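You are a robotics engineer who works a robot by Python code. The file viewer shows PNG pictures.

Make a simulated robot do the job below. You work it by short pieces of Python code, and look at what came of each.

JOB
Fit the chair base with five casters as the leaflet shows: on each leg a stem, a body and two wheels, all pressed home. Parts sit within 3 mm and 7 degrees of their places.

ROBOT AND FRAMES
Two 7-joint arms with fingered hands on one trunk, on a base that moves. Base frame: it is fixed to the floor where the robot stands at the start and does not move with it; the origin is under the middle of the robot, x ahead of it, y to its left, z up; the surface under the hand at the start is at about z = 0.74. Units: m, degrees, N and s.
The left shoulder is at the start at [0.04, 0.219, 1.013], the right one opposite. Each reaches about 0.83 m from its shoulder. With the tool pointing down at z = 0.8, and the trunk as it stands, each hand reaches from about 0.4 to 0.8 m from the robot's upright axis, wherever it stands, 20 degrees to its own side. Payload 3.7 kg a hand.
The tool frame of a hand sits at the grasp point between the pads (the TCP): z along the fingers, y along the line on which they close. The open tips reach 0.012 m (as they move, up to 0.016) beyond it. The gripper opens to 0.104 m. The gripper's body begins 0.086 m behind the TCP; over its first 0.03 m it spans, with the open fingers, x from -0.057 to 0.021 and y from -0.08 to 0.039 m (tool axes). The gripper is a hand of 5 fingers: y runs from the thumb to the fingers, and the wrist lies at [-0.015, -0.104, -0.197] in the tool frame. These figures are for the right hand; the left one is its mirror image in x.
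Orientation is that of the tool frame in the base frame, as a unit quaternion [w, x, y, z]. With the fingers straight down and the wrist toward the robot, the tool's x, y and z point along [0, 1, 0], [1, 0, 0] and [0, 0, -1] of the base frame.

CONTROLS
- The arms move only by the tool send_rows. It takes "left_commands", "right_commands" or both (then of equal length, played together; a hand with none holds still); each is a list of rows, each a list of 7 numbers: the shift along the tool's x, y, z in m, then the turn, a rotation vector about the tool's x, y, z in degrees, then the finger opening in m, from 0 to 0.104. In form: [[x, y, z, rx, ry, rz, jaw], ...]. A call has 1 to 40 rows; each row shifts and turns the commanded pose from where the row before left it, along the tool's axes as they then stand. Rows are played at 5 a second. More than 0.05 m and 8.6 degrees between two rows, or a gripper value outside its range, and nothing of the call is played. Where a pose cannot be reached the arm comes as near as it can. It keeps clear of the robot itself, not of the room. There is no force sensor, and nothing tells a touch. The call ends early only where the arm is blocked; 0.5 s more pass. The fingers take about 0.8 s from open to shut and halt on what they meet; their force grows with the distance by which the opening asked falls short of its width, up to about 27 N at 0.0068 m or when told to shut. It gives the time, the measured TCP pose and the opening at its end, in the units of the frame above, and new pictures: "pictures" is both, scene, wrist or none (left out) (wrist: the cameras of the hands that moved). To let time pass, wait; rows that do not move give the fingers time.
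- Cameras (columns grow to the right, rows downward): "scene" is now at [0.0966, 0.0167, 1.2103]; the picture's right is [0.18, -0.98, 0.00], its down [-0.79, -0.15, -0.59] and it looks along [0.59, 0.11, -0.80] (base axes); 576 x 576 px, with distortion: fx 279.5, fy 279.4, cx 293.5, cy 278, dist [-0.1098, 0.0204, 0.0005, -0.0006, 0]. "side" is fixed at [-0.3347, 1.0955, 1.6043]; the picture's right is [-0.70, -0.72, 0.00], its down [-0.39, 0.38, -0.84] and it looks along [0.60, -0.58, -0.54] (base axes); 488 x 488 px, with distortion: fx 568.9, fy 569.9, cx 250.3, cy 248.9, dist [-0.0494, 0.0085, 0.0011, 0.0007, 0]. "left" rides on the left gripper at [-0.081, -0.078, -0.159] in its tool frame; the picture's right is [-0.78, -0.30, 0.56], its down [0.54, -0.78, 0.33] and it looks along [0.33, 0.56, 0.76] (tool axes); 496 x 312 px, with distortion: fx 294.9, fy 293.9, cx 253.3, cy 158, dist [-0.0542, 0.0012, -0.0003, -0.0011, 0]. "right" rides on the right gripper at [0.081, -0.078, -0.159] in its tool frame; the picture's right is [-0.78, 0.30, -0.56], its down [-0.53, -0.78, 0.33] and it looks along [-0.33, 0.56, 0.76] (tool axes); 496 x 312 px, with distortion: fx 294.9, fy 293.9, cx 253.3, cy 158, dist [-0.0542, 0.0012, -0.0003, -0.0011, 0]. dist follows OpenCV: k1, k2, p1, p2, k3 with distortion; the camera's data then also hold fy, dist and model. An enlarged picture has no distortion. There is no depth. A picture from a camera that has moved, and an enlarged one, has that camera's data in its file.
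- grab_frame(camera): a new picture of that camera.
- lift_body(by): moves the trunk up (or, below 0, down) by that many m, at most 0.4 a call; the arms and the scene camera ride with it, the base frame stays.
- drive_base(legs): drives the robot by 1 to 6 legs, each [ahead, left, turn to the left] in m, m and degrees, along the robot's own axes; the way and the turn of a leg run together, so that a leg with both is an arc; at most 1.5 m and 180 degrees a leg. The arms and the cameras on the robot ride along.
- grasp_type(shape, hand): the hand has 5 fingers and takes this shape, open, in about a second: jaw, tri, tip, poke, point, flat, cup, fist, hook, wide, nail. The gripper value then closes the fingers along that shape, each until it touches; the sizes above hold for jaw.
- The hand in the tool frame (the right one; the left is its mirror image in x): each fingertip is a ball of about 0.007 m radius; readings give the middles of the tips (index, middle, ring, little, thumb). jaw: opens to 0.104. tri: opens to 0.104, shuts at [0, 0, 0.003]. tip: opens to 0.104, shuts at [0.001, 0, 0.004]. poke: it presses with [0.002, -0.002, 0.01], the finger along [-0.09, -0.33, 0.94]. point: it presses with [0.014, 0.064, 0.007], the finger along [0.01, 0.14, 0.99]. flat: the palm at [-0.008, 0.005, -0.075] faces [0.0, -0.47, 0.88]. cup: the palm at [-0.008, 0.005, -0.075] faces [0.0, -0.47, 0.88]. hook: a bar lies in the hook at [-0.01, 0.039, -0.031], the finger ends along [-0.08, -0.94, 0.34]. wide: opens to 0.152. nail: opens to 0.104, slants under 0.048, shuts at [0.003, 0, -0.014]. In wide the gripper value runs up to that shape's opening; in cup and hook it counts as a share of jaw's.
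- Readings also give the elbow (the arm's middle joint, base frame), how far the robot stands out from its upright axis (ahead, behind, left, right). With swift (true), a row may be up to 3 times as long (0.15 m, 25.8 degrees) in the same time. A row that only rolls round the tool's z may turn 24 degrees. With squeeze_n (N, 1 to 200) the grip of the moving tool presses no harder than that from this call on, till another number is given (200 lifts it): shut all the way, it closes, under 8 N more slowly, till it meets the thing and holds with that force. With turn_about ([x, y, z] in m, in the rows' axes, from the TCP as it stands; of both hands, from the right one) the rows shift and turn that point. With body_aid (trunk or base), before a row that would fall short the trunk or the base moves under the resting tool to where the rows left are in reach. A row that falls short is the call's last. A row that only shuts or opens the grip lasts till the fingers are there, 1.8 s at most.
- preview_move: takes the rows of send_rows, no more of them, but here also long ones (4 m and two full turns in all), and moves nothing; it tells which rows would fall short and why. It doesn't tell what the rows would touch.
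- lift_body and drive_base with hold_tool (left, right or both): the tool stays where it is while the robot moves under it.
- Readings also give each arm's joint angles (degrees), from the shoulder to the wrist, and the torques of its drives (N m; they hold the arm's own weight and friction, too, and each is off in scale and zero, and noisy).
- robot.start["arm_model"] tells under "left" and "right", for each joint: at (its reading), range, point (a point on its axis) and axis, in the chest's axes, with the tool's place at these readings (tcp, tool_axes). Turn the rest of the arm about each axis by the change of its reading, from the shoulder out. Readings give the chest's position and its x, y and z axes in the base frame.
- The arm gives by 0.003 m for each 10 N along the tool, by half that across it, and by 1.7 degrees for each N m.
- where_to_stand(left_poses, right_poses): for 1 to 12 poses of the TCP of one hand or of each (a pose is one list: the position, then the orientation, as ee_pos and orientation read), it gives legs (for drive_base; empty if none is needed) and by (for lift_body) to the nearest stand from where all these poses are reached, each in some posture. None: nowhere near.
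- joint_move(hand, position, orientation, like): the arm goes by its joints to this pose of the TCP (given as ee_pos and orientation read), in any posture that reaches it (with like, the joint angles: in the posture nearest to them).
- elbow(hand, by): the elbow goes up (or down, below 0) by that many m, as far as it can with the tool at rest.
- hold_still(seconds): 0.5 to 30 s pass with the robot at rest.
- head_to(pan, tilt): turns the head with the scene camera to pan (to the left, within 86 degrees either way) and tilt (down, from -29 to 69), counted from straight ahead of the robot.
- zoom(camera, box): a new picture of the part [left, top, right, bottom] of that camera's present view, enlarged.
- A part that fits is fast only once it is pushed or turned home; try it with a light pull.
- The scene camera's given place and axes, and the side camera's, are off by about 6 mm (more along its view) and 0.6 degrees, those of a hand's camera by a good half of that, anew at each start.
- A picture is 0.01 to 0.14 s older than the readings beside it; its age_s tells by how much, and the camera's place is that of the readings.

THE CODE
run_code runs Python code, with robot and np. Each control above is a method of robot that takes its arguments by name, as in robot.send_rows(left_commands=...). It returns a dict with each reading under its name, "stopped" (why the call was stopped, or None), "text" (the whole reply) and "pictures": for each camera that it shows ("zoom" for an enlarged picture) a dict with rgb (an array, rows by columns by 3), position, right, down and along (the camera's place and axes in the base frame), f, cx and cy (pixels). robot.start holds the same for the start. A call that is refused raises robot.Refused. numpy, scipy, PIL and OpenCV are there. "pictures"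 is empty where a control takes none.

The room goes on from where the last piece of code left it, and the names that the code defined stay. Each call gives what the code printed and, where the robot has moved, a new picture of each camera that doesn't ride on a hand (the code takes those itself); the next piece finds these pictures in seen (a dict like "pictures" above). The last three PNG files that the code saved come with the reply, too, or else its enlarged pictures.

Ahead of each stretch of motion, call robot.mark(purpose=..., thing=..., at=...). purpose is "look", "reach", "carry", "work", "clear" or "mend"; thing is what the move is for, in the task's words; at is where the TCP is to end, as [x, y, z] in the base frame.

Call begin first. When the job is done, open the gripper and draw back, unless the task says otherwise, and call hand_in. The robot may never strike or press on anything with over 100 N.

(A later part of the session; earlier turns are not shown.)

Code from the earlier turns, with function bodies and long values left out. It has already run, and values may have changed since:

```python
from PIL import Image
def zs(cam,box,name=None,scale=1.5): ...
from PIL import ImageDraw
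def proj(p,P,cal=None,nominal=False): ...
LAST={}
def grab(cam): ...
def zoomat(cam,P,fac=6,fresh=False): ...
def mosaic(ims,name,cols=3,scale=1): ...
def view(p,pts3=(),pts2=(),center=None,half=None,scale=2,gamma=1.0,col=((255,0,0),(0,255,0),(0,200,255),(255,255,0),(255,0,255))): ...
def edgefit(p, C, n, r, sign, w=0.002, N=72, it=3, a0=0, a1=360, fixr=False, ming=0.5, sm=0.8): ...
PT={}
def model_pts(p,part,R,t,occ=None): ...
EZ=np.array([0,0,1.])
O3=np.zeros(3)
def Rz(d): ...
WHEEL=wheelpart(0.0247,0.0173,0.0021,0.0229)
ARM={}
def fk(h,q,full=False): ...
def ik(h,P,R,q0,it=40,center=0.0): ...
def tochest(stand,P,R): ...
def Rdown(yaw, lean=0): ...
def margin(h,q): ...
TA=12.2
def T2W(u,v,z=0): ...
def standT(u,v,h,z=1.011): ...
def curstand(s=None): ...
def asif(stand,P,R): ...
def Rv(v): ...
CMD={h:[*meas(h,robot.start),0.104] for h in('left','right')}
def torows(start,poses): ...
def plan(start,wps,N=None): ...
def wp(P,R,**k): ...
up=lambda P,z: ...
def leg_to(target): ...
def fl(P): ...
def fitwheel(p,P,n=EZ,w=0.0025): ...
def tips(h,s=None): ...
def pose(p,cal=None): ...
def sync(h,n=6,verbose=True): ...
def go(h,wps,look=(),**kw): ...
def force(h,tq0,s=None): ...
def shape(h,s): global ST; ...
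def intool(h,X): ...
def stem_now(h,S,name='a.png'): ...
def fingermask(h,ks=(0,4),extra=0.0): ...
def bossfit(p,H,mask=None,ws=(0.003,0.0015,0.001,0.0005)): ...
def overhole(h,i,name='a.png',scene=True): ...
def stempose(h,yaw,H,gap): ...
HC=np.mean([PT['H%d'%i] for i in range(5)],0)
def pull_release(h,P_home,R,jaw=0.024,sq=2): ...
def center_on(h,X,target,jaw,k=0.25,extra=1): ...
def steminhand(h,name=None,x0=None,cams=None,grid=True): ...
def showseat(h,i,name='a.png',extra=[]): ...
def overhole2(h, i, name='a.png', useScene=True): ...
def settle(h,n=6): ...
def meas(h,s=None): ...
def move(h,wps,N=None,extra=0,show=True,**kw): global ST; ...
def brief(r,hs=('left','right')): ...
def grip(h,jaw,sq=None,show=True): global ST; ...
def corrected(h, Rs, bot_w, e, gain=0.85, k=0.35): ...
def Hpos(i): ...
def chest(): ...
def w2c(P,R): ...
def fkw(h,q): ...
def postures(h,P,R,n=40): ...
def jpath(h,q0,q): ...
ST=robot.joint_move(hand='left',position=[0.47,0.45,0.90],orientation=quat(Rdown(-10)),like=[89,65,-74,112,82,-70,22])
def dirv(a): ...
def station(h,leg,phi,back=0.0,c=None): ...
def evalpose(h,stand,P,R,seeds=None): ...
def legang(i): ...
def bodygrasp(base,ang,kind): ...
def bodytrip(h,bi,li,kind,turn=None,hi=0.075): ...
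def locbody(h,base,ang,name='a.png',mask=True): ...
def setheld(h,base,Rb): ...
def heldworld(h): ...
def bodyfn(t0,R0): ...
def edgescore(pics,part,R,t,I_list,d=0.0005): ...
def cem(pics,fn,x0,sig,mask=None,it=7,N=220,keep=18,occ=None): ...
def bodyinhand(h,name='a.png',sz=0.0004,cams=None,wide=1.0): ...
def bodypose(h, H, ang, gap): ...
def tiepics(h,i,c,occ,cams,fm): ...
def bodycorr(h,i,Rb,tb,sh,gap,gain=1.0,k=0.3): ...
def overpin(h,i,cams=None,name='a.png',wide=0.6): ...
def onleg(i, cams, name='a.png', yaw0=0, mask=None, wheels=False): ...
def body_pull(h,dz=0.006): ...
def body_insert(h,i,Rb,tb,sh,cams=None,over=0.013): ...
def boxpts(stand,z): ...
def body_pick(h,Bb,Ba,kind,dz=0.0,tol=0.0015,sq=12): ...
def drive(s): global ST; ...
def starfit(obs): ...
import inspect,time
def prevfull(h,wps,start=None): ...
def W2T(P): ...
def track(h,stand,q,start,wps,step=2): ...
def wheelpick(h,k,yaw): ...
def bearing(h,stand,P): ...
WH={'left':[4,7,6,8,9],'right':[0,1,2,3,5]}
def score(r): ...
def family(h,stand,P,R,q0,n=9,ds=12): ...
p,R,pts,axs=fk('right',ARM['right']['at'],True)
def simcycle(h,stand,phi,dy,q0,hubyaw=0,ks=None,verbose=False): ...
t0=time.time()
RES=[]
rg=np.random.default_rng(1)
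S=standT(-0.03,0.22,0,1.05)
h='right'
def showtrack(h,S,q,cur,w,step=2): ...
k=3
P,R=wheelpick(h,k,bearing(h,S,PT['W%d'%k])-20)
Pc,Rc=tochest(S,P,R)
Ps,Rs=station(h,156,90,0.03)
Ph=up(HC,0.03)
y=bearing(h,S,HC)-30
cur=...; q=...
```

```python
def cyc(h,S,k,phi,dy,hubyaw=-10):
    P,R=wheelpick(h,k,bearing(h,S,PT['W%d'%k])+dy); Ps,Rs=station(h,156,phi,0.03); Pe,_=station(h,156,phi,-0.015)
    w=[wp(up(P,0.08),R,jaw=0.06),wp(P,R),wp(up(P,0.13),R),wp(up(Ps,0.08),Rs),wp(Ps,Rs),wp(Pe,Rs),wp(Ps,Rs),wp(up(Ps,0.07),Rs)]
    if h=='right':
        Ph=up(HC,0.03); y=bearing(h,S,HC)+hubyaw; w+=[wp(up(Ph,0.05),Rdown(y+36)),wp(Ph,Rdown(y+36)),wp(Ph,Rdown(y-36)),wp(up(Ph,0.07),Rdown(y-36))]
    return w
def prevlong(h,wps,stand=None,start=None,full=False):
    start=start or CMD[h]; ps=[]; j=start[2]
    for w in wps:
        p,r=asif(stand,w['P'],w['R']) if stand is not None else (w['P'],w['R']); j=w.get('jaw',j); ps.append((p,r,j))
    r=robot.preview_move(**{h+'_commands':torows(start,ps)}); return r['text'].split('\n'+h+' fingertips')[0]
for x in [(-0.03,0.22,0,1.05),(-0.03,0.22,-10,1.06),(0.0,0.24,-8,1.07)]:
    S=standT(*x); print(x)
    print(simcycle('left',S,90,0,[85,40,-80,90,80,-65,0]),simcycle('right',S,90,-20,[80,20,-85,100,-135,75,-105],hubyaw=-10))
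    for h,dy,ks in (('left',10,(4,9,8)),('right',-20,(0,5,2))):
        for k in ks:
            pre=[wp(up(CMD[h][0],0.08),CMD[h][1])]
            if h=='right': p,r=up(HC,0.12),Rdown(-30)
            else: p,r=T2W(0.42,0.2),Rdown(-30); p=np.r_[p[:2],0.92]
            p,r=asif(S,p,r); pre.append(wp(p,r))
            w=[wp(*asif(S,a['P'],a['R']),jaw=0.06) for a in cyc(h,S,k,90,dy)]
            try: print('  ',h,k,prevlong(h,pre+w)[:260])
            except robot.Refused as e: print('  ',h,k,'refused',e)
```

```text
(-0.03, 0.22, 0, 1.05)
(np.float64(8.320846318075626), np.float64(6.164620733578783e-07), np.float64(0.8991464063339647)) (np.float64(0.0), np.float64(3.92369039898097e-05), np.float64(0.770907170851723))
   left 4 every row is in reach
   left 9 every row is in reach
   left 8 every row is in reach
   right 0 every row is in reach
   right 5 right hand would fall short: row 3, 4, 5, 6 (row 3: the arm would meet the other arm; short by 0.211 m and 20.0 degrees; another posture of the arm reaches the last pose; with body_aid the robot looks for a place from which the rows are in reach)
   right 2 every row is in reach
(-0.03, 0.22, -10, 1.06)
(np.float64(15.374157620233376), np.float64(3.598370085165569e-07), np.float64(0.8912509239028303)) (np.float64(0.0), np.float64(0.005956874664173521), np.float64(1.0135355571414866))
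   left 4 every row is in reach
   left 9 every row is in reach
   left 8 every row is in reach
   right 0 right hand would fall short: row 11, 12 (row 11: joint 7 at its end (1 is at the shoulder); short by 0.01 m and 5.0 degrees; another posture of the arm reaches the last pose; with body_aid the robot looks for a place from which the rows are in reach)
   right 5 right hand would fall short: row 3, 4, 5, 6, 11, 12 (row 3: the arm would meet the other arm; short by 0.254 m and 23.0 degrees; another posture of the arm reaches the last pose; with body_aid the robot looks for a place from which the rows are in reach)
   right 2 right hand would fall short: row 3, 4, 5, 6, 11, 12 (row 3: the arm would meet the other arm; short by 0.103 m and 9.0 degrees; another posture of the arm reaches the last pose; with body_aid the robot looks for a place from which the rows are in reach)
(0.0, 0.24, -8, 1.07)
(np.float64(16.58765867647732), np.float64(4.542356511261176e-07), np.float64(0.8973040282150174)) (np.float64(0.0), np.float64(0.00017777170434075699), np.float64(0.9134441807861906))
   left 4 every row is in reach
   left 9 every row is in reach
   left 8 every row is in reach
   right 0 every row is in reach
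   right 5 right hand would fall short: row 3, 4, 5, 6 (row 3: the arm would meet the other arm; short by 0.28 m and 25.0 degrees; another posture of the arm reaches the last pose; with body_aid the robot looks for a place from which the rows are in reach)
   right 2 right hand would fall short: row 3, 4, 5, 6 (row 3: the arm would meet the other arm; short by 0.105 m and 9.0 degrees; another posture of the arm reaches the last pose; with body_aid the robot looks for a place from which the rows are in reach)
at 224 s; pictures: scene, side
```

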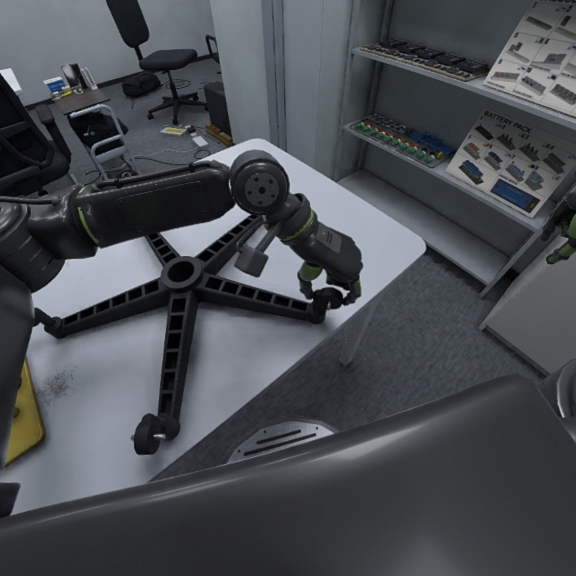

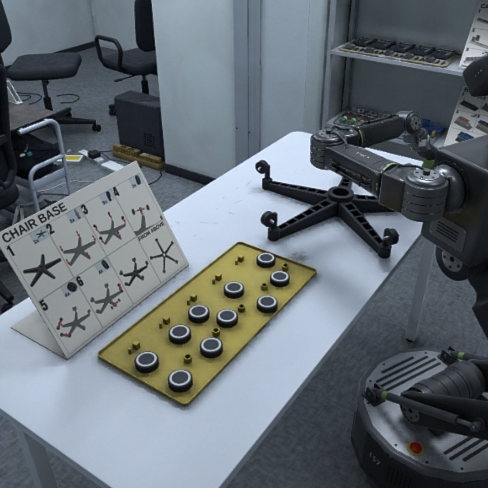

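```python
def prevlong2(W,stand=None,start=None):
    cmds={}
    for h,wps in W.items():
        st=(start or CMD)[h]; ps=[]; j=st[2]
        for w in wps:
            p,r=asif(stand,w['P'],w['R']) if stand is not None and not w.get('now') else (w['P'],w['R']); j=w.get('jaw',j); ps.append((p,r,j))
        cmds[h+'_commands']=torows(st,ps)
    r=robot.preview_move(**cmds); return '\n'.join(l for l in r['text'].split('\n') if 'fingertips at' not in l)
S=standT(-0.01,0.23,-5,1.06)
def both(S,kl,kr,backs,phl=90,phr=90,jaw=0.05):
    Pl,Rl=wheelpick('left',kl,bearing('left',S,PT['W%d'%kl])+10); Pr,Rr=wheelpick('right',kr,bearing('right',S,PT['W%d'%kr])-20)
    L=[wp(up(CMD['left'][0],0.08),CMD['left'][1],now=1,jaw=jaw),wp(np.r_[T2W(0.42,0.2)[:2],0.92],Rdown(-30)),wp(up(Pl,0.08),Rl),wp(Pl,Rl),wp(up(Pl,0.13),Rl)]
    Rr_=[wp(*CMD['right'][:2],now=1,jaw=jaw),wp(*CMD['right'][:2],now=1),wp(up(HC,0.12),Rdown(-30)),wp(up(Pr,0.0),Rr),wp(up(Pr,0.13),Rr)]
    for h,w,ph in (('left',L,phl),('right',Rr_,phr)):
        P,R=station(h,156,ph,0.03); w.append(wp(up(P,0.08),R))
        for b in backs: w.append(wp(*station(h,156,ph,b)))
    return prevlong2({'left':L,'right':Rr_},S)
print(both(S,4,0,[0.03,0.01,0,-0.005,-0.01,-0.015,-0.02]))
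print(both(S,4,0,[0.03,0.01,0,-0.005,-0.01,-0.015,-0.02],jaw=0.0))
for kl,kr in ((7,1),(6,2),(8,3),(9,5),(8,5),(9,3),(8,2),(9,2)): print(kl,kr,both(S,kl,kr,[0.03])[:200])
```

```text
every row is in reach
every row is in reach
7 1 every row is in reach
6 2 every row is in reach
8 3 every row is in reach
9 5 every row is in reach
8 5 every row is in reach
9 3 every row is in reach
8 2 every row is in reach
9 2 every row is in reach
at 224 s; pictures: scene, side
```

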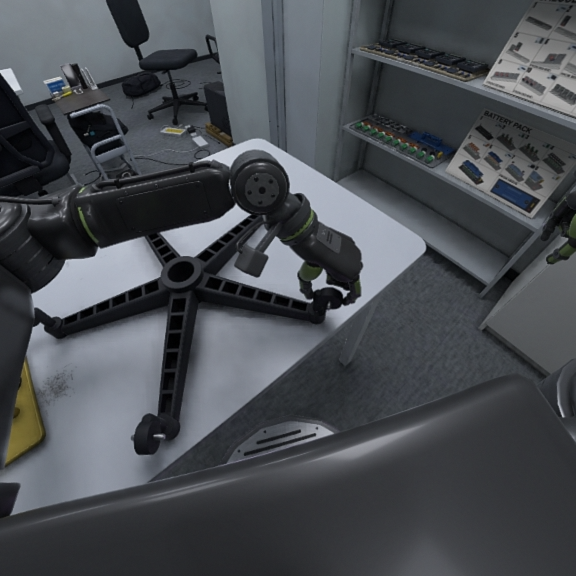

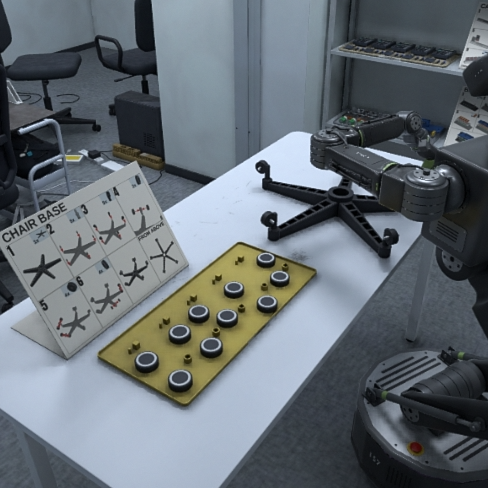

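```python
def lift(by):
    global ST
    z0=ST['chest position'][2]; ST=robot.lift_body(by=by); LAST.clear(); print(ST['stopped'],z0,ST['chest position'])
    for h in CMD: CMD[h][0]=up(CMD[h][0],by); settle(h); sync(h)
P0,R0,_=CMD['left']
robot.mark(purpose='clear',thing='body',at=fl(up(P0,0.054)))
go('left',[wp(up(P0,0.004)+(meas('left')[0]-P0)*0,R0,jaw=0.062)])
lift(0.05)
brief(ST)
print(tips('left'))
SW=standT(-0.01,0.23,-5,1.062); print(SW, leg_to(SW)); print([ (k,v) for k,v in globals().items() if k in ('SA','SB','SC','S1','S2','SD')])
```

```text
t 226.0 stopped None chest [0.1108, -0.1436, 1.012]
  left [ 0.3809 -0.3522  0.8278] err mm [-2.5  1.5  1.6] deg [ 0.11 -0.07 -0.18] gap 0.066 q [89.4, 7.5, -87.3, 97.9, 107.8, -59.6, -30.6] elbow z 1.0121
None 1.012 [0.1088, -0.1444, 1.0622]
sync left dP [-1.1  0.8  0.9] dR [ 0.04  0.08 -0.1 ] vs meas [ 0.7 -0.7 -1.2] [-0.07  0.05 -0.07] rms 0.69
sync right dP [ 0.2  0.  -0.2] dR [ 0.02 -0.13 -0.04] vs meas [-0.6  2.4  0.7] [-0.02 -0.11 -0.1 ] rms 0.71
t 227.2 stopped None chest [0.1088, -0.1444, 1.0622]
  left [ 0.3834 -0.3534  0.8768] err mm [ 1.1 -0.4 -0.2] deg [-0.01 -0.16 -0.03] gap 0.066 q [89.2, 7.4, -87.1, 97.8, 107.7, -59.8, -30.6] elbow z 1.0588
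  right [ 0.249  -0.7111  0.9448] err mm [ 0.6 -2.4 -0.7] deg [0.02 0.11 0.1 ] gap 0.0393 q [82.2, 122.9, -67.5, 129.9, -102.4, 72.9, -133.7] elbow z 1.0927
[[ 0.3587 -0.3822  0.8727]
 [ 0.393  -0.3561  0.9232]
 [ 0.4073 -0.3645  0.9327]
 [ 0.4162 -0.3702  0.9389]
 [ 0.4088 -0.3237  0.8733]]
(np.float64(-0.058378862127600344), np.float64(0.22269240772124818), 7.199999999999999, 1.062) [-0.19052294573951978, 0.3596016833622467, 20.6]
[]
at 227 s; pictures: scene, side
```

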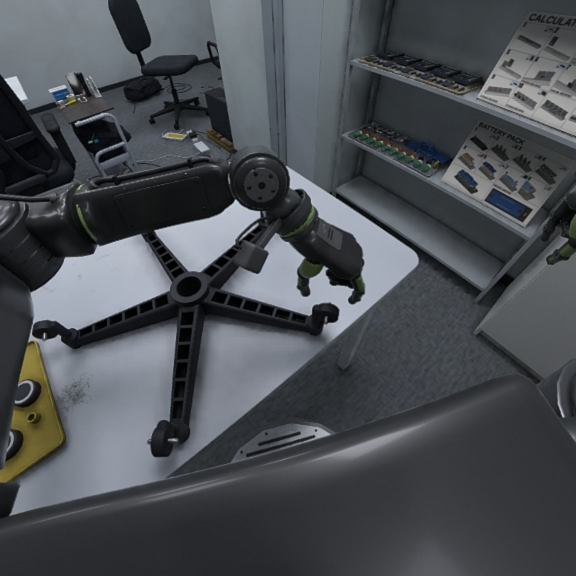

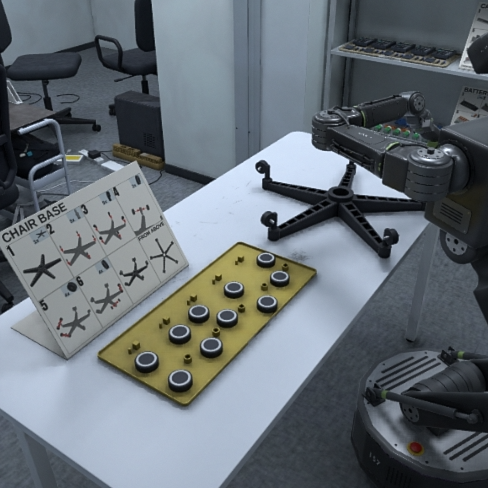

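```python
ims=[]
for i in (0,2,3,4):
    a,o=onleg(i,('scene',),None); ims+=a
mosaic(ims,'a.png',cols=2)
Pl,_=wheelpick('left',4,0)
robot.mark(purpose='reach',thing='wheel',at=fl(up(Pl,0.045)))
drive(SW); brief(ST)
```

```text
scene leg 0 dxy [-0.  -0.2] body gap -0.17 mm (+-0.11) yaw -1.6
scene leg 2 dxy [-0.5  0. ] body gap 1.10 mm (+-0.20) yaw -2.2
scene leg 3 dxy [0.8 0. ] body gap 0.45 mm (+-0.24) yaw -1.0
scene leg 4 dxy [ 0.5 -0.1] body gap 1.07 mm (+-0.28) yaw 0.7
leg [-0.191  0.36  20.6  ]
None (-0.0636, 0.2208, 7.2, 1.0616) target [-0.058  0.223  7.2    1.062]
sync left dP [ 7.  -4.  -0.1] dR [ 0.   -0.11 -0.12] vs meas [ 0.4 -2.2 -1.3] [ 0.   -0.06  0.04] rms 0.65
sync right dP [ 5.2 -3.8 -0. ] dR [-0.16  0.07 -0.09] vs meas [0.1 1.6 1.2] [-0.1  -0.18 -0.02] rms 0.70
t 230.1 stopped None chest [-0.0581, 0.2186, 1.0616]
  left [0.2701 0.1172 0.8764] err mm [-0.1  0.1 -0.5] deg [ 0.18 -0.02  0.03] gap 0.066 q [89.2, 7.5, -87.1, 97.9, 107.7, -59.8, -30.6] elbow z 1.0584
  right [ 0.2681 -0.2644  0.9442] err mm [-0.1 -1.6 -1.2] deg [0.1  0.18 0.02] gap 0.0393 q [82.2, 122.9, -67.6, 130.0, -102.5, 72.9, -133.7] elbow z 1.091
at 230 s; pictures: scene, side, a.png
```

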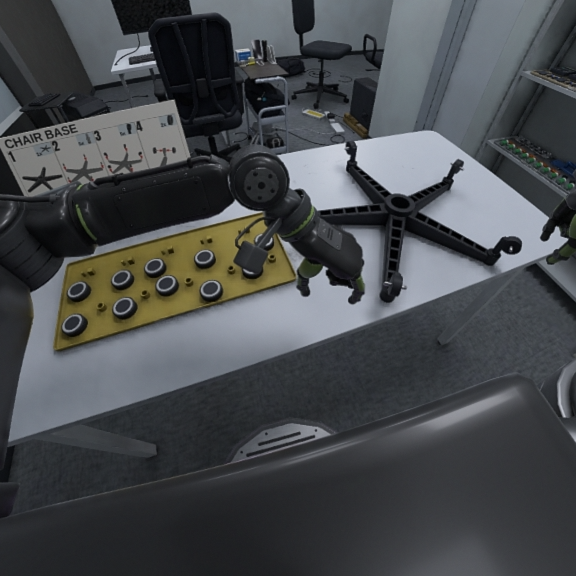

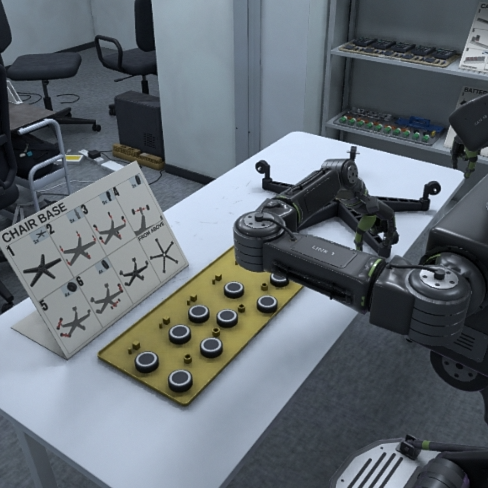

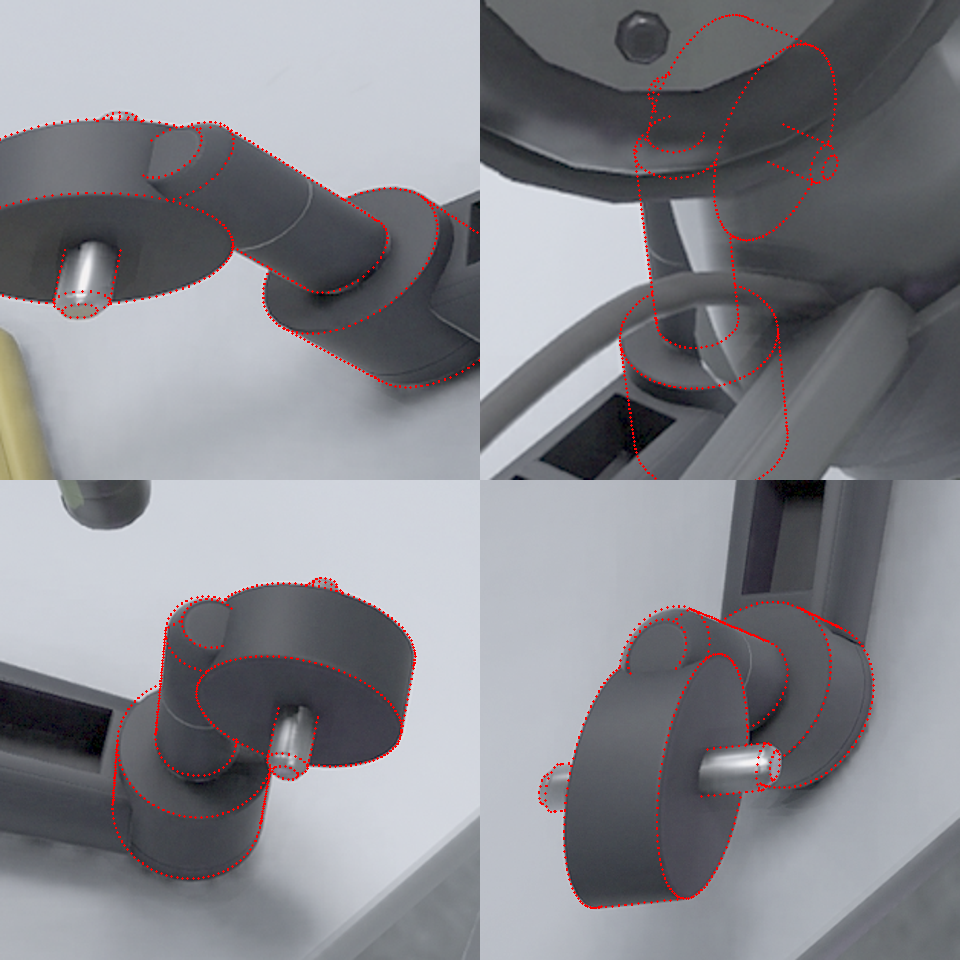

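```python
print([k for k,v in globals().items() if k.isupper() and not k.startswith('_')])
p=grab('scene'); z=zs('scene',[45,190,315,370])
z['cam']='scene'
# top view of the tray at wheel-top height
import cv2
def topview(p,u0,u1,v0,v1,zz,res=0.0006):
    U,V=np.meshgrid(np.arange(u1,u0,-res),np.arange(v1,v0,-res),indexing='ij'); X=np.c_[U.ravel(),V.ravel(),np.zeros(U.size)]@Rz(TA).T; X[:,2]=zz
    q=proj(p,X).reshape(*U.shape,2).astype(np.float32); return cv2.remap(np.asarray(p['rgb']).astype(np.uint8),q[...,0],q[...,1],cv2.INTER_CUBIC)
z2=zs('side',[85,230,330,415]); z2['cam']='side'
ims=[]
for pp in (z,z2):
    im=Image.fromarray(topview(pp,0.40,0.68,0.02,0.64,0.755)); d=ImageDraw.Draw(im)
    for u in np.arange(0.42,0.68,0.02): d.text((2,(0.68-u)/0.0006-5),'%.2f'%u,fill=(255,0,0)); d.line([30,(0.68-u)/0.0006,36,(0.68-u)/0.0006],fill=(255,0,0))
    for v in np.arange(0.05,0.64,0.05): d.text(((0.64-v)/0.0006-10,2),'%.2f'%v,fill=(255,0,0)); d.line([(0.64-v)/0.0006,14,(0.64-v)/0.0006,20],fill=(255,0,0))
    for k in range(10):
        u,v,_=W2T(PT['W%d'%k]); d.text(((0.64-v)/0.0006-3,(0.68-u)/0.0006-5),str(k),fill=(0,255,0))
    ims.append(im)
mosaic(ims,'a.png',cols=1)
```

```text
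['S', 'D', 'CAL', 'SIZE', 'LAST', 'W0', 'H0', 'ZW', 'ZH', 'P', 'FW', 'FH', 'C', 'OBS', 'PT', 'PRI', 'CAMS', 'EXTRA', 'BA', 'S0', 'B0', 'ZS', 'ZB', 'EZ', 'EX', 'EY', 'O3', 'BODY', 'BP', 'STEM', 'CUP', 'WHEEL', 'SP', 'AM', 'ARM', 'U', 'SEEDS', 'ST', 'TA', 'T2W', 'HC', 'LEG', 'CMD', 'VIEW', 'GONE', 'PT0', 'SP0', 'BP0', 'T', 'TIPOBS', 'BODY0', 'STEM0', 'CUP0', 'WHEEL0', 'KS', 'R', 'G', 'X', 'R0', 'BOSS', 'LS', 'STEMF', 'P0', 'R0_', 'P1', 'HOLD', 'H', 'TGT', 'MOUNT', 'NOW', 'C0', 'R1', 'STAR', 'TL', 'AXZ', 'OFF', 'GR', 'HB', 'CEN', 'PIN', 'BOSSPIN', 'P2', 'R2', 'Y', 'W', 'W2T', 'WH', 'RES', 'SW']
at 230 s; pictures: a.png
```

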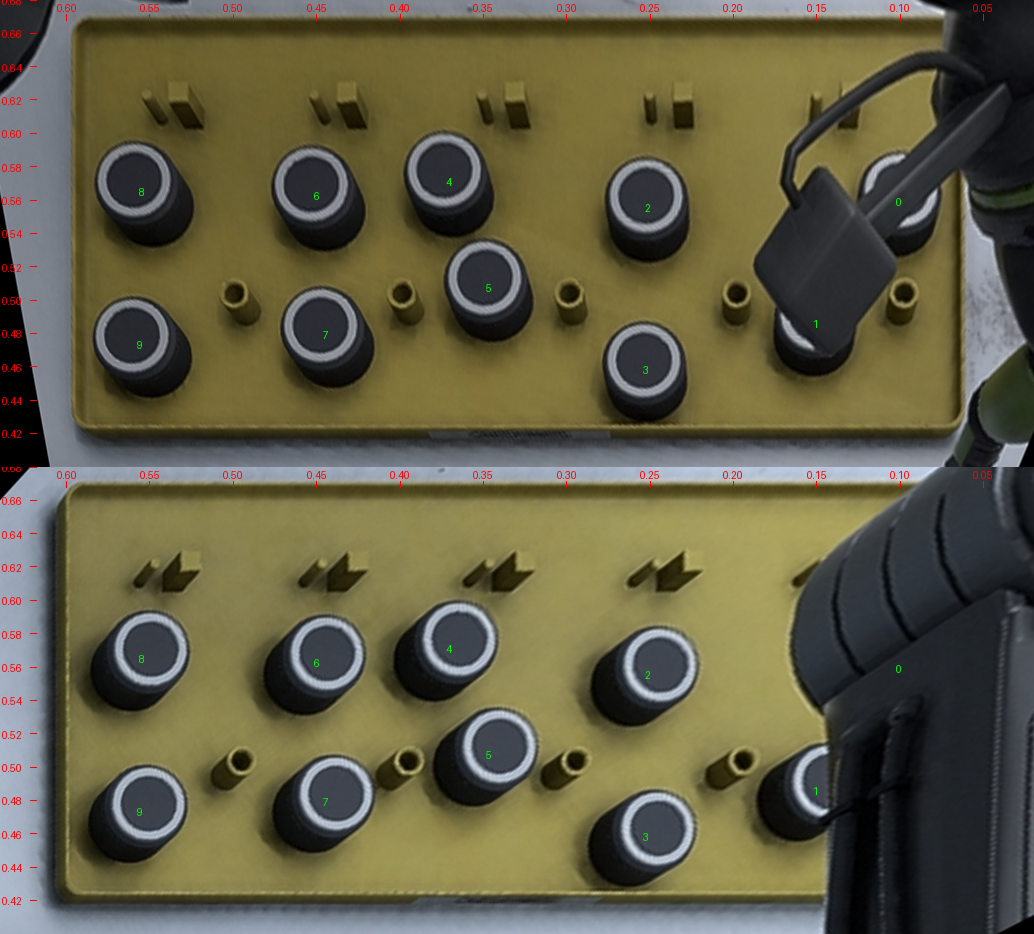

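```python
shape('left','tri'); shape('right','tri')
def wheelclear(k,yawT,gone=(),rad=0.039):
    c=W2T(PT['W%d'%k])[:2]; y=dirv(yawT)[:2]; x=np.array([-y[1],y[0]])
    balls=[(c+y*rad+x*0.0085,0.008),(c+y*rad-x*0.0085,0.008),(c-y*rad,0.009)]
    balls+=[(b+(y if i<2 else -y)*0.003,r) for i,(b,r) in enumerate(balls)]
    ob=[(np.array([0.5,v]),0.008) for v in (0.1,0.2,0.3,0.4,0.5)]+[(np.array([0.62,v]),0.003) for v in (0.15,0.25,0.35,0.45,0.55)]+[(np.array([0.62,v-0.0205]),0.008) for v in (0.15,0.25,0.35,0.45,0.55)]
    ob+=[(W2T(PT['W%d'%j])[:2],0.025) for j in range(10) if j!=k and j not in gone]
    m=min(np.linalg.norm(b-o)-r-ro for b,r in balls for o,ro in ob)
    rim=min(min(b[0]-0.428,0.662-b[0],b[1]-0.066,0.592-b[1])-r for b,r in balls)
    return min(m,rim)
Sx=curstand()
for h in WH:
    for k in WH[h]:
        b=bearing(h,Sx,PT['W%d'%k])-TA
        print(h,k,'bearing %.0f'%b,' '.join('%d:%d'%(y,wheelclear(k,y)*1000) for y in range(-70,75,10)))
```

```text
0.0917 [[-0.0064, 0.0587, 0.0025], [0.0094, 0.052, 0.0037], [0.0254, -0.0066, -0.0559], [0.0359, -0.0079, -0.0622], [-0.0007, -0.0575, 0.002]]
0.0928 [[0.0074, 0.0582, 0.003], [-0.0085, 0.0549, 0.0032], [-0.0243, -0.0072, -0.0548], [-0.0356, -0.0087, -0.0612], [0.0002, -0.0595, 0.0017]]
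left 4 bearing -8 -70:5 -60:6 -50:5 -40:0 -30:0 -20:1 -10:0 0:-1 10:-6 20:-7 30:-6 40:-2 50:3 60:10 70:6
left 7 bearing 0 -70:-8 -60:-8 -50:-9 -40:-3 -30:3 -20:2 -10:1 0:0 10:1 20:2 30:6 40:7 50:2 60:0 70:3
left 6 bearing 1 -70:3 -60:5 -50:8 -40:3 -30:1 -20:4 -10:1 0:3 10:3 20:4 30:10 40:16 50:22 60:17 70:11
left 8 bearing 12 -70:-11 -60:-7 -50:-3 -40:1 -30:1 -20:1 -10:1 0:2 10:1 20:5 30:1 40:-4 50:-8 60:-11 70:-12
left 9 bearing 15 -70:-12 -60:-9 -50:-5 -40:0 -30:0 -20:-3 -10:-4 0:-5 10:-4 20:-3 30:0 40:-5 50:-9 60:-12 70:-14
right 0 bearing 10 -70:-15 -60:-14 -50:-11 -40:-7 -30:-1 -20:4 -10:2 0:0 10:2 20:7 30:4 40:-1 50:-6 60:-10 70:-14
right 1 bearing 17 -70:-5 -60:-6 -50:-1 -40:5 -30:12 -20:9 -10:8 0:7 10:8 20:9 30:11 40:4 50:-2 60:-6 70:-5
right 2 bearing 24 -70:25 -60:20 -50:14 -40:10 -30:8 -20:10 -10:8 0:9 10:10 20:11 30:16 40:16 50:17 60:21 70:26
right 3 bearing 28 -70:7 -60:0 -50:-5 -40:-10 -30:-14 -20:-17 -10:-19 0:-20 10:-19 20:-17 30:-14 40:-10 50:-5 60:0 70:5
right 5 bearing 34 -70:-1 -60:4 -50:11 -40:18 -30:11 -20:4 -10:-1 0:-6 10:-7 20:-5 30:-7 40:-6 50:-2 60:0 70:-6
at 232 s; pictures: scene, side
```

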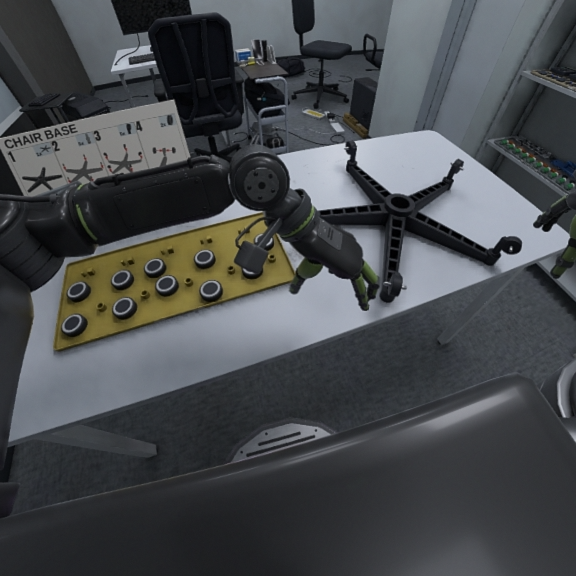

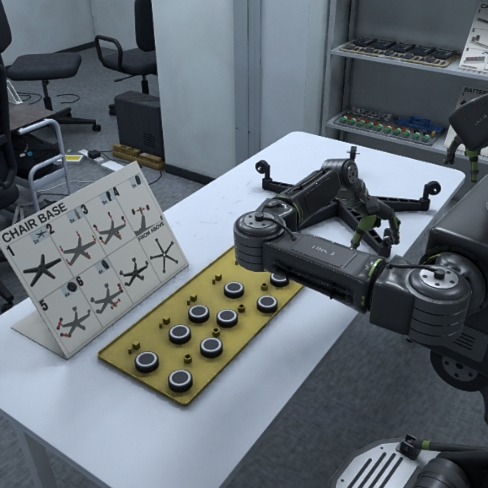

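```python
SEED2={'left':[75,60,-85,100,70,-65,30],'right':[75,15,-88,95,-135,72,-105]}
def qat(h,P,R,q0=None,stand=None):
    stand=stand or curstand(); Pc,Rc=tochest(stand,P,R); q,e=ik(h,Pc,Rc,q0 if q0 is not None else SEED2[h],it=30,center=0.3); return q,e
for h,k,ys in [('right',0,(20,-20)),('right',1,(-30,-10,20)),('right',2,(-30,0,30)),('right',5,(-40,-30,20)),('right',4,(-20,0,20,60)),('right',3,(-90,-75,75)),('left',3,(-85,-70,80)),('left',5,(-40,)),('left',4,(-55,-20,60)),('left',6,(-50,-20,45)),('left',7,(-30,35)),('left',8,(-20,20)),('left',9,(-35,30))]:
    for y in ys:
        P,R=wheelpick(h,k,y+TA); q,e=qat(h,P,R); q2,e2=qat(h,up(P,0.1),R,q)
        print(h,k,y,np.round(q),'m %.0f / %.0f'%(margin(h,q),margin(h,q2)),'e %.3f %.3f'%(e,e2),'elbow z %.2f'%fkw(h,q)[2][3][2])
# rim height from two cameras
a=zoomat('scene',np.r_[T2W(0.425,0.27)[:2],0.75],6); b=zoomat('side',np.r_[T2W(0.425,0.58)[:2],0.75],6)
pts=[np.array([np.r_[T2W(u,v)[:2],zz] for u in (0.42,0.425,0.43) for v in (0.27,0.58)]) for zz in (0.7445,0.75,0.755)]
mosaic([view(a,pts,scale=1.2,gamma=0.7),view(b,pts,scale=1.4,gamma=0.7)],'a.png')
```

```text
right 0 20 [  85.   29. -103.   85. -119.   45. -134.] m 38 / 33 e 0.000 0.000 elbow z 1.03
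right 0 -20 [  87.   20. -106.   85. -130.   71.  -87.] m 34 / 39 e 0.000 0.000 elbow z 1.04
right 1 -30 [  91.   13. -111.   96. -127.   84.  -64.] m 31 / 30 e 0.000 0.000 elbow z 1.06
right 1 -10 [  88.   21. -107.  101. -135.   75.  -82.] m 29 / 38 e 0.000 0.000 elbow z 1.04
right 1 20 [  82.   30. -100.  102. -133.   56. -117.] m 31 / 38 e 0.000 0.000 elbow z 1.02
right 2 -30 [  86.   -9. -107.   61. -123.   80.  -77.] m 14 / 16 e 0.000 0.000 elbow z 1.03
right 2 0 [  86.    2. -105.   73. -128.   63.  -99.] m 25 / 26 e 0.000 0.000 elbow z 1.03
right 2 30 [  86.    8. -105.   73. -115.   44. -136.] m 31 / 33 e 0.000 0.000 elbow z 1.03
right 5 -40 [  69.  -23.  -80.   48. -152.  100.  -75.] m 0 / 0 e 0.028 0.009 elbow z 0.96
right 5 -30 [  80.  -23. -100.   52. -130.   88.  -75.] m 0 / 1 e 0.000 0.000 elbow z 1.01
right 5 20 [  85.   -6. -104.   73. -127.   58. -111.] m 17 / 19 e 0.000 0.000 elbow z 1.03
right 4 -20 [  71.  -23.  -78.   38. -153.   80.  -97.] m 0 / 0 e 0.046 0.036 elbow z 0.97
right 4 0 [  75.  -23.  -89.   38. -138.   66. -114.] m 0 / 2 e 0.000 0.000 elbow z 0.99
right 4 20 [  81.  -17. -101.   45. -118.   51. -130.] m 6 / 8 e 0.000 0.000 elbow z 1.01
right 4 60 [  90.   -7. -116.   49.  -83.   31. -172.] m 0 / 0 e 0.098 0.104 elbow z 1.05
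right 3 -90 [  87.  -22. -112.   48.  -94.  106.  -26.] m 1 / 2 e 0.000 0.000 elbow z 1.04
right 3 -75 [  89.  -18. -113.   60.  -99.  102.  -32.] m 5 / 5 e 0.000 0.000 elbow z 1.05
right 3 75 [  93.   25. -110.   93. -103.   34. -172.] m 0 / 0 e 0.109 0.117 elbow z 1.07
left 3 -85 [ 69.  38. -81.  95.  92. -54. -31.] m 49 / 46 e 0.000 0.000 elbow z 0.97
left 3 -70 [ 70.  41. -83. 101.  78. -50.  -6.] m 43 / 39 e 0.000 0.000 elbow z 0.98
left 3 80 [  94.    3. -116.   80.   87. -100.  161.] m 11 / 15 e 0.000 0.000 elbow z 1.08
left 5 -40 [ 68.  51. -82. 104.  62. -50.  22.] m 40 / 37 e 0.000 0.000 elbow z 0.99
left 4 -55 [ 70.  45. -78.  80.  89. -50. -21.] m 64 / 53 e 0.000 0.000 elbow z 0.99
left 4 -20 [ 70.  46. -82.  93.  53. -54.  40.] m 51 / 47 e 0.000 0.000 elbow z 0.99
left 4 60 [ 82.  24. -98.  78.  53. -97. 122.] m 18 / 19 e 0.000 0.000 elbow z 1.02
left 6 -50 [ 68.  55. -77.  82.  93. -49. -25.] m 62 / 54 e 0.000 0.000 elbow z 0.99
left 6 -20 [ 69.  57. -80.  94.  60. -49.  30.] m 50 / 46 e 0.000 0.000 elbow z 1.00
left 6 45 [ 76.  42. -90.  92.  43. -90. 104.] m 25 / 22 e 0.000 0.000 elbow z 1.00
left 7 -30 [ 65.  68. -81. 112.  60. -46.  27.] m 32 / 29 e 0.000 0.000 elbow z 1.01
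left 7 35 [ 73.  52. -91. 115.  39. -92. 106.] m 23 / 20 e 0.000 0.000 elbow z 1.00
left 8 -20 [ 67.  66. -79.  87.  77. -43.   8.] m 57 / 54 e 0.000 0.000 elbow z 1.01
left 8 20 [ 69.  62. -81.  95.  44. -64.  69.] m 49 / 40 e 0.000 0.000 elbow z 1.01
left 9 -35 [ 64.  80. -80. 102.  89. -38. -11.] m 42 / 38 e 0.000 0.000 elbow z 1.03
left 9 30 [ 66.  71. -83. 116.  38. -75.  89.] m 28 / 24 e 0.000 0.000 elbow z 1.02
at 234 s; pictures: a.png
```

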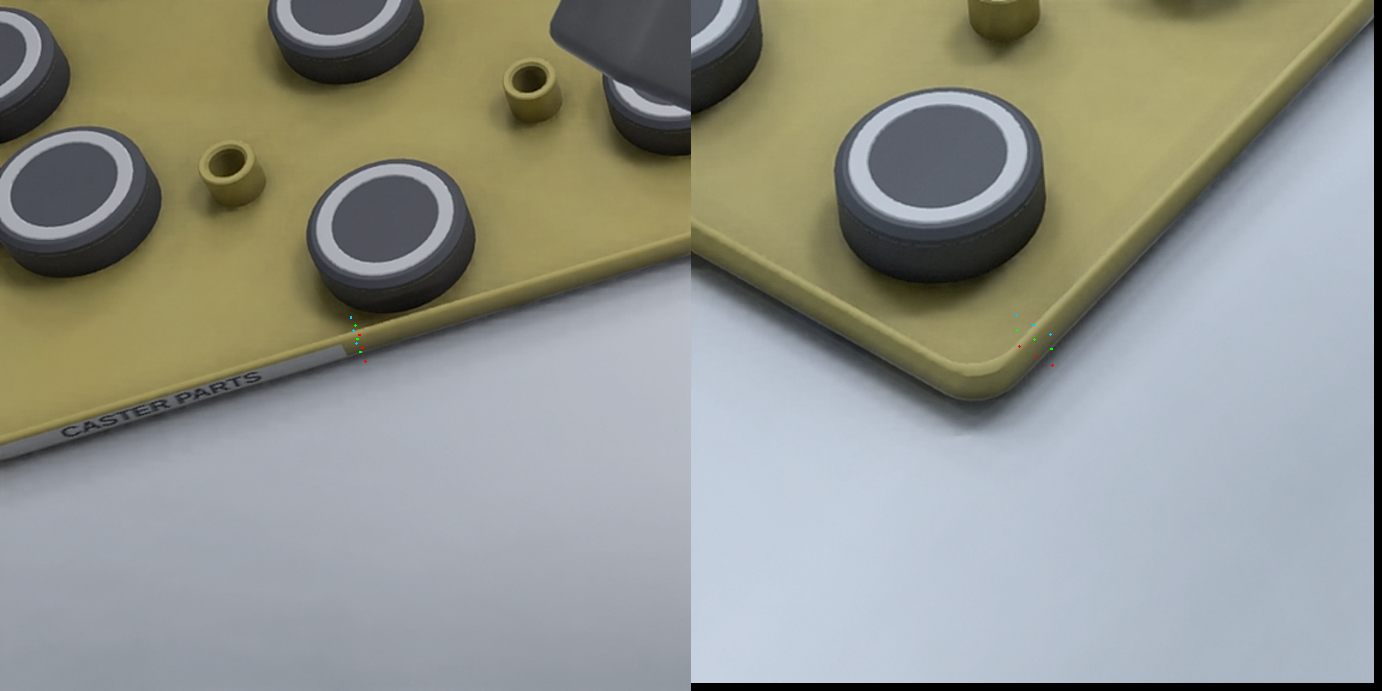

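```python
def plan2(W,delay={},same=True,start=None):
    start=start or CMD; n={h:len(plan(start[h],w)) for h,w in W.items()}
    N=max(n[h]+delay.get(h,0) for h in W); out={}
    for h,w in W.items():
        d=delay.get(h,0); ps=plan(start[h],w,(N-d) if same else None); ps=[tuple(start[h])]*d+ps; out[h]=ps+[ps[-1]]*(N-len(ps))
    return out
def prev2(PS,look=None):
    cm={}
    for h,ps in PS.items():
        ps=list(ps)+[(w['P'],w['R'],ps[-1][2]) for w in (look or {}).get(h,[])]
        if len(ps)>40: ps=[ps[int(round(i))] for i in np.linspace(0,len(ps)-1,40)]
        cm[h+'_commands']=torows(CMD[h],ps)
    r=robot.preview_move(**cm); return '\n'.join(l for l in r['text'].split('\n') if 'fingertips at' not in l)
def play2(PS,show=True,**kw):
    global ST
    N=len(next(iter(PS.values())))
    for a in range(0,N,40):
        ST=robot.send_rows(**{h+'_commands':torows(CMD[h],ps[a:a+40]) for h,ps in PS.items()},**kw); LAST.clear()
        for h,ps in PS.items(): CMD[h]=list(ps[a:a+40][-1])
        if ST['stopped']: print('STOPPED',ST['text'][:800]); break
    settle2()
    if show: brief(ST)
def settle2():
    settle('left'); settle('right'); grab('left')
def go2(W,delay={},same=True,look=None,extra=0,**kw):
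    PS=plan2(W,delay,same); t=prev2(PS,look)
    if 'every row is in reach' not in t: raise RuntimeError(t)
    if extra: PS={h:ps+[ps[-1]]*extra for h,ps in PS.items()}
    play2(PS,**kw)
def simq(PS,every=3):
    for h,ps in PS.items():
        q=np.array(ST[h+'_joint angles']); print(h,len(ps))
        for n,(P,R,j) in enumerate(ps):
            q,e=ik(h,*tochest(curstand(),P,R),q,it=6)
            if n%every==0 or n==len(ps)-1:
                pts=fkw(h,q)[2]; print('  ',n,np.round(W2T(P),3),np.round(q),'e %.3f'%e,'elbow',np.round(W2T(pts[3]),2),'wrist',np.round(W2T(pts[5]),2))
PICK={'left':[(4,58),(7,35),(6,30),(9,30),(8,20)],'right':[(0,20),(1,-10),(2,0),(5,20),(3,-66)]}
def pickpose(h,n): k,y=PICK[h][n]; return wheelpick(h,k,y+TA)
Pl,Rl=pickpose('left',0); Pr,Rr=pickpose('right',0)
P0,R0,_=CMD['left']
WL=[wp(np.r_[T2W(0.43,0.24)[:2],0.885],Rdown(-35),jaw=0.08,r=0.08,w=8.2),wp(up(Pl,0.10),Rl,jaw=0.062,r=0.04,w=8.2),wp(up(Pl,0.04),Rl)]
WR=[wp(up(Pr,0.135),Rr,jaw=0.062,r=0.04),wp(up(Pr,0.04),Rr)]
PS=plan2({'left':WL,'right':WR},delay={'right':6}); print(prev2(PS,{'left':[wp(Pl,Rl)],'right':[wp(Pr,Rr)]})); simq(PS)
```

```text
every row is in reach
left 26
   0 [0.292 0.061 0.877] [ 89.   8. -87.  97. 107. -60. -30.] e 0.000 elbow [0.37 0.43 1.06] wrist [0.36 0.14 1.07]
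   3 [0.328 0.109 0.879] [ 93.  20. -90. 107.  99. -53. -11.] e 0.000 elbow [0.36 0.5  1.08] wrist [0.37 0.2  1.08]
   6 [0.375 0.169 0.882] [ 97.  31. -95. 115.  86. -50.  15.] e 0.000 elbow [0.34 0.56 1.1 ] wrist [0.37 0.27 1.08]
   9 [0.418 0.222 0.882] [ 99.  39. -98. 118.  73. -55.  40.] e 0.000 elbow [0.32 0.6  1.1 ] wrist [0.37 0.31 1.08]
   12 [0.455 0.262 0.879] [100.  40. -99. 118.  63. -65.  64.] e 0.000 elbow [0.32 0.6  1.11] wrist [0.38 0.32 1.08]
   15 [0.489 0.295 0.873] [ 100.   38. -100.  114.   58.  -77.   84.] e 0.000 elbow [0.32 0.59 1.1 ] wrist [0.39 0.31 1.07]
   18 [0.522 0.325 0.867] [  99.   34. -101.  105.   59.  -88.  100.] e 0.000 elbow [0.33 0.57 1.1 ] wrist [0.42 0.3  1.06]
   21 [0.555 0.356 0.86 ] [  97.   29. -101.   91.   62.  -97.  113.] e 0.000 elbow [0.35 0.55 1.1 ] wrist [0.48 0.29 1.06]
   24 [0.571 0.371 0.804] [  91.   25. -103.   81.   61.  -97.  121.] e 0.000 elbow [0.35 0.53 1.06] wrist [0.51 0.28 1.  ]
   25 [0.571 0.371 0.798] [  90.   25. -103.   81.   60.  -96.  121.] e 0.000 elbow [0.35 0.53 1.06] wrist [0.51 0.28 1.  ]
right 26
   0 [ 0.207 -0.313  0.945] [  82.  122.  -67.  129. -103.   73. -134.] e 0.000 elbow [-0.17 -0.26  1.09] wrist [ 0.12 -0.26  1.14]
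   3 [ 0.207 -0.313  0.945] [  82.  122.  -67.  129. -103.   73. -134.] e 0.000 elbow [-0.17 -0.26  1.09] wrist [ 0.12 -0.26  1.14]
   6 [ 0.213 -0.306  0.944] [  82.  121.  -67.  130. -103.   73. -133.] e 0.000 elbow [-0.16 -0.26  1.09] wrist [ 0.13 -0.26  1.14]
   9 [ 0.265 -0.245  0.937] [  80.  110.  -65.  134. -106.   76. -127.] e 0.000 elbow [-0.11 -0.29  1.08] wrist [ 0.17 -0.21  1.13]
   12 [ 0.337 -0.16   0.926] [  78.   89.  -63.  133. -111.   81. -122.] e 0.000 elbow [ 0.   -0.32  1.06] wrist [ 0.24 -0.15  1.12]
   15 [ 0.409 -0.076  0.915] [  78.   68.  -65.  126. -117.   83. -124.] e 0.000 elbow [ 0.12 -0.3   1.04] wrist [ 0.31 -0.09  1.11]
   18 [0.481 0.009 0.904] [  79.   49.  -69.  111. -119.   80. -132.] e 0.000 elbow [ 0.21 -0.25  1.03] wrist [ 0.38 -0.02  1.1 ]
   21 [0.551 0.091 0.886] [  80.   32.  -71.   91. -119.   72. -146.] e 0.000 elbow [ 0.27 -0.17  1.02] wrist [0.46 0.04 1.08]
   24 [0.559 0.1   0.804] [  72.   30.  -75.   88. -125.   63. -146.] e 0.000 elbow [ 0.27 -0.16  0.98] wrist [0.47 0.04 1.  ]
   25 [0.559 0.1   0.798] [  72.   30.  -75.   87. -126.   63. -146.] e 0.000 elbow [ 0.27 -0.16  0.98] wrist [0.47 0.04 0.99]
at 236 s; pictures: scene, side
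```

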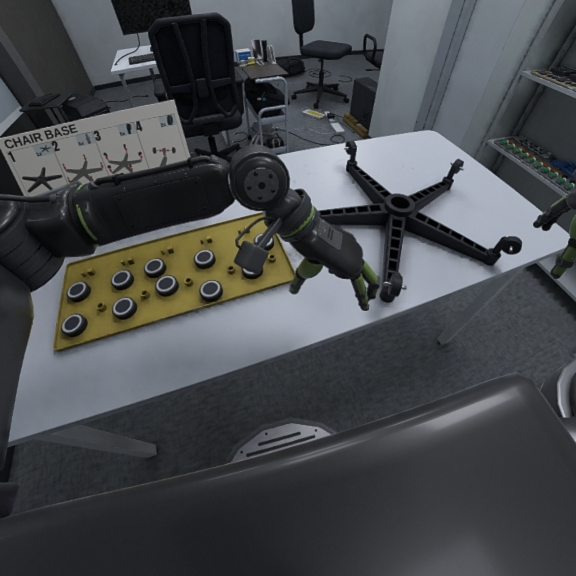

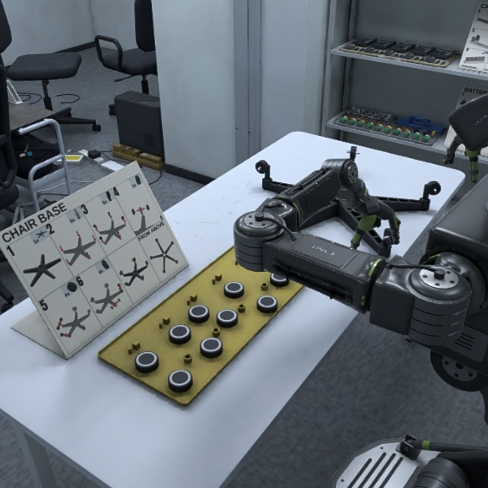

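```python
robot.mark(purpose='reach',thing='wheel',at=fl(up(Pr,0.04)))
play2(PS,squeeze_n=12)
RING=[(O3,EZ,[(0.0165,0.00001),(0.0165,0.00002)]),(O3,EZ,[(0.0213,0.00001),(0.0213,0.00002)])]
def locwheel(h,k,name=None):
    C=PT['W%d'%k]; p=zoomat(h,C,2.6); f=fitwheel(p,C,EZ,w=0.004)
    if f is None:
        f1=edgefit(p,C,EZ,0.0165,+1,w=0.004,ming=2,it=5); f=dict(C=f1['C'],r=f1['r'],uv=f1['uv']); print('  (inner ring only, n=%d)'%f1['n'])
    print(h,'wheel',k,'vs map',np.round((f['C']-C)*1000,1),'r %.2f'%(f['r']*1000),'in tool',np.round(intool(h,f['C'])*1000,1))
    Rc,o=pose(p); half=int(0.045*p['f']/((C-o)@Rc[:,2]))
    return f['C'],view(p,[model_pts(p,WHEEL,np.eye(3),f['C'])[1],tips(h)[[0,1,4]]],[f['uv']],center=C,half=half,scale=520/(2*half),gamma=0.7)
Cl,a=locwheel('left',4); Cr,b=locwheel('right',0); mosaic([a,b,LAST['left'],grab('right')],'a.png',cols=2)
print(ST['left_fingertips'],ST['right_fingertips'])
```

```text
t 242.8 stopped None chest [-0.0551, 0.2192, 1.0641]
  left [0.4826 0.4827 0.7984] err mm [ 2.6 -0.5  0.9] deg [-0.2   0.12 -0.19] gap 0.0631 q [88.5, 25.9, -100.4, 83.0, 58.4, -98.1, 121.1] elbow z 1.0519
  right [0.5248 0.216  0.7962] err mm [-0.6 -0.3 -1.3] deg [ 0.1  -0.1  -0.03] gap 0.0632 q [71.9, 30.6, -76.4, 89.2, -126.3, 62.3, -144.5] elbow z 0.981
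left wheel 4 vs map [ 1.5 -0.7  0. ] r 16.43 in tool [ 0.9 -0.5 36.8]
right wheel 0 vs map [ 0.8 -0.5  0. ] r 16.70 in tool [-0.9  1.1 34.6]
[[-0.007, 0.0381, 0.0043], [0.0089, 0.0384, 0.004], [0.0254, -0.0066, -0.0559], [0.0359, -0.0079, -0.0622], [0.0002, -0.0397, 0.0035]] [[0.0076, 0.0373, 0.0039], [-0.0092, 0.0385, 0.0044], [-0.0243, -0.0072, -0.0548], [-0.0358, -0.0081, -0.0621], [0.0001, -0.0382, 0.0037]]
at 243 s; pictures: scene, side, a.png
```

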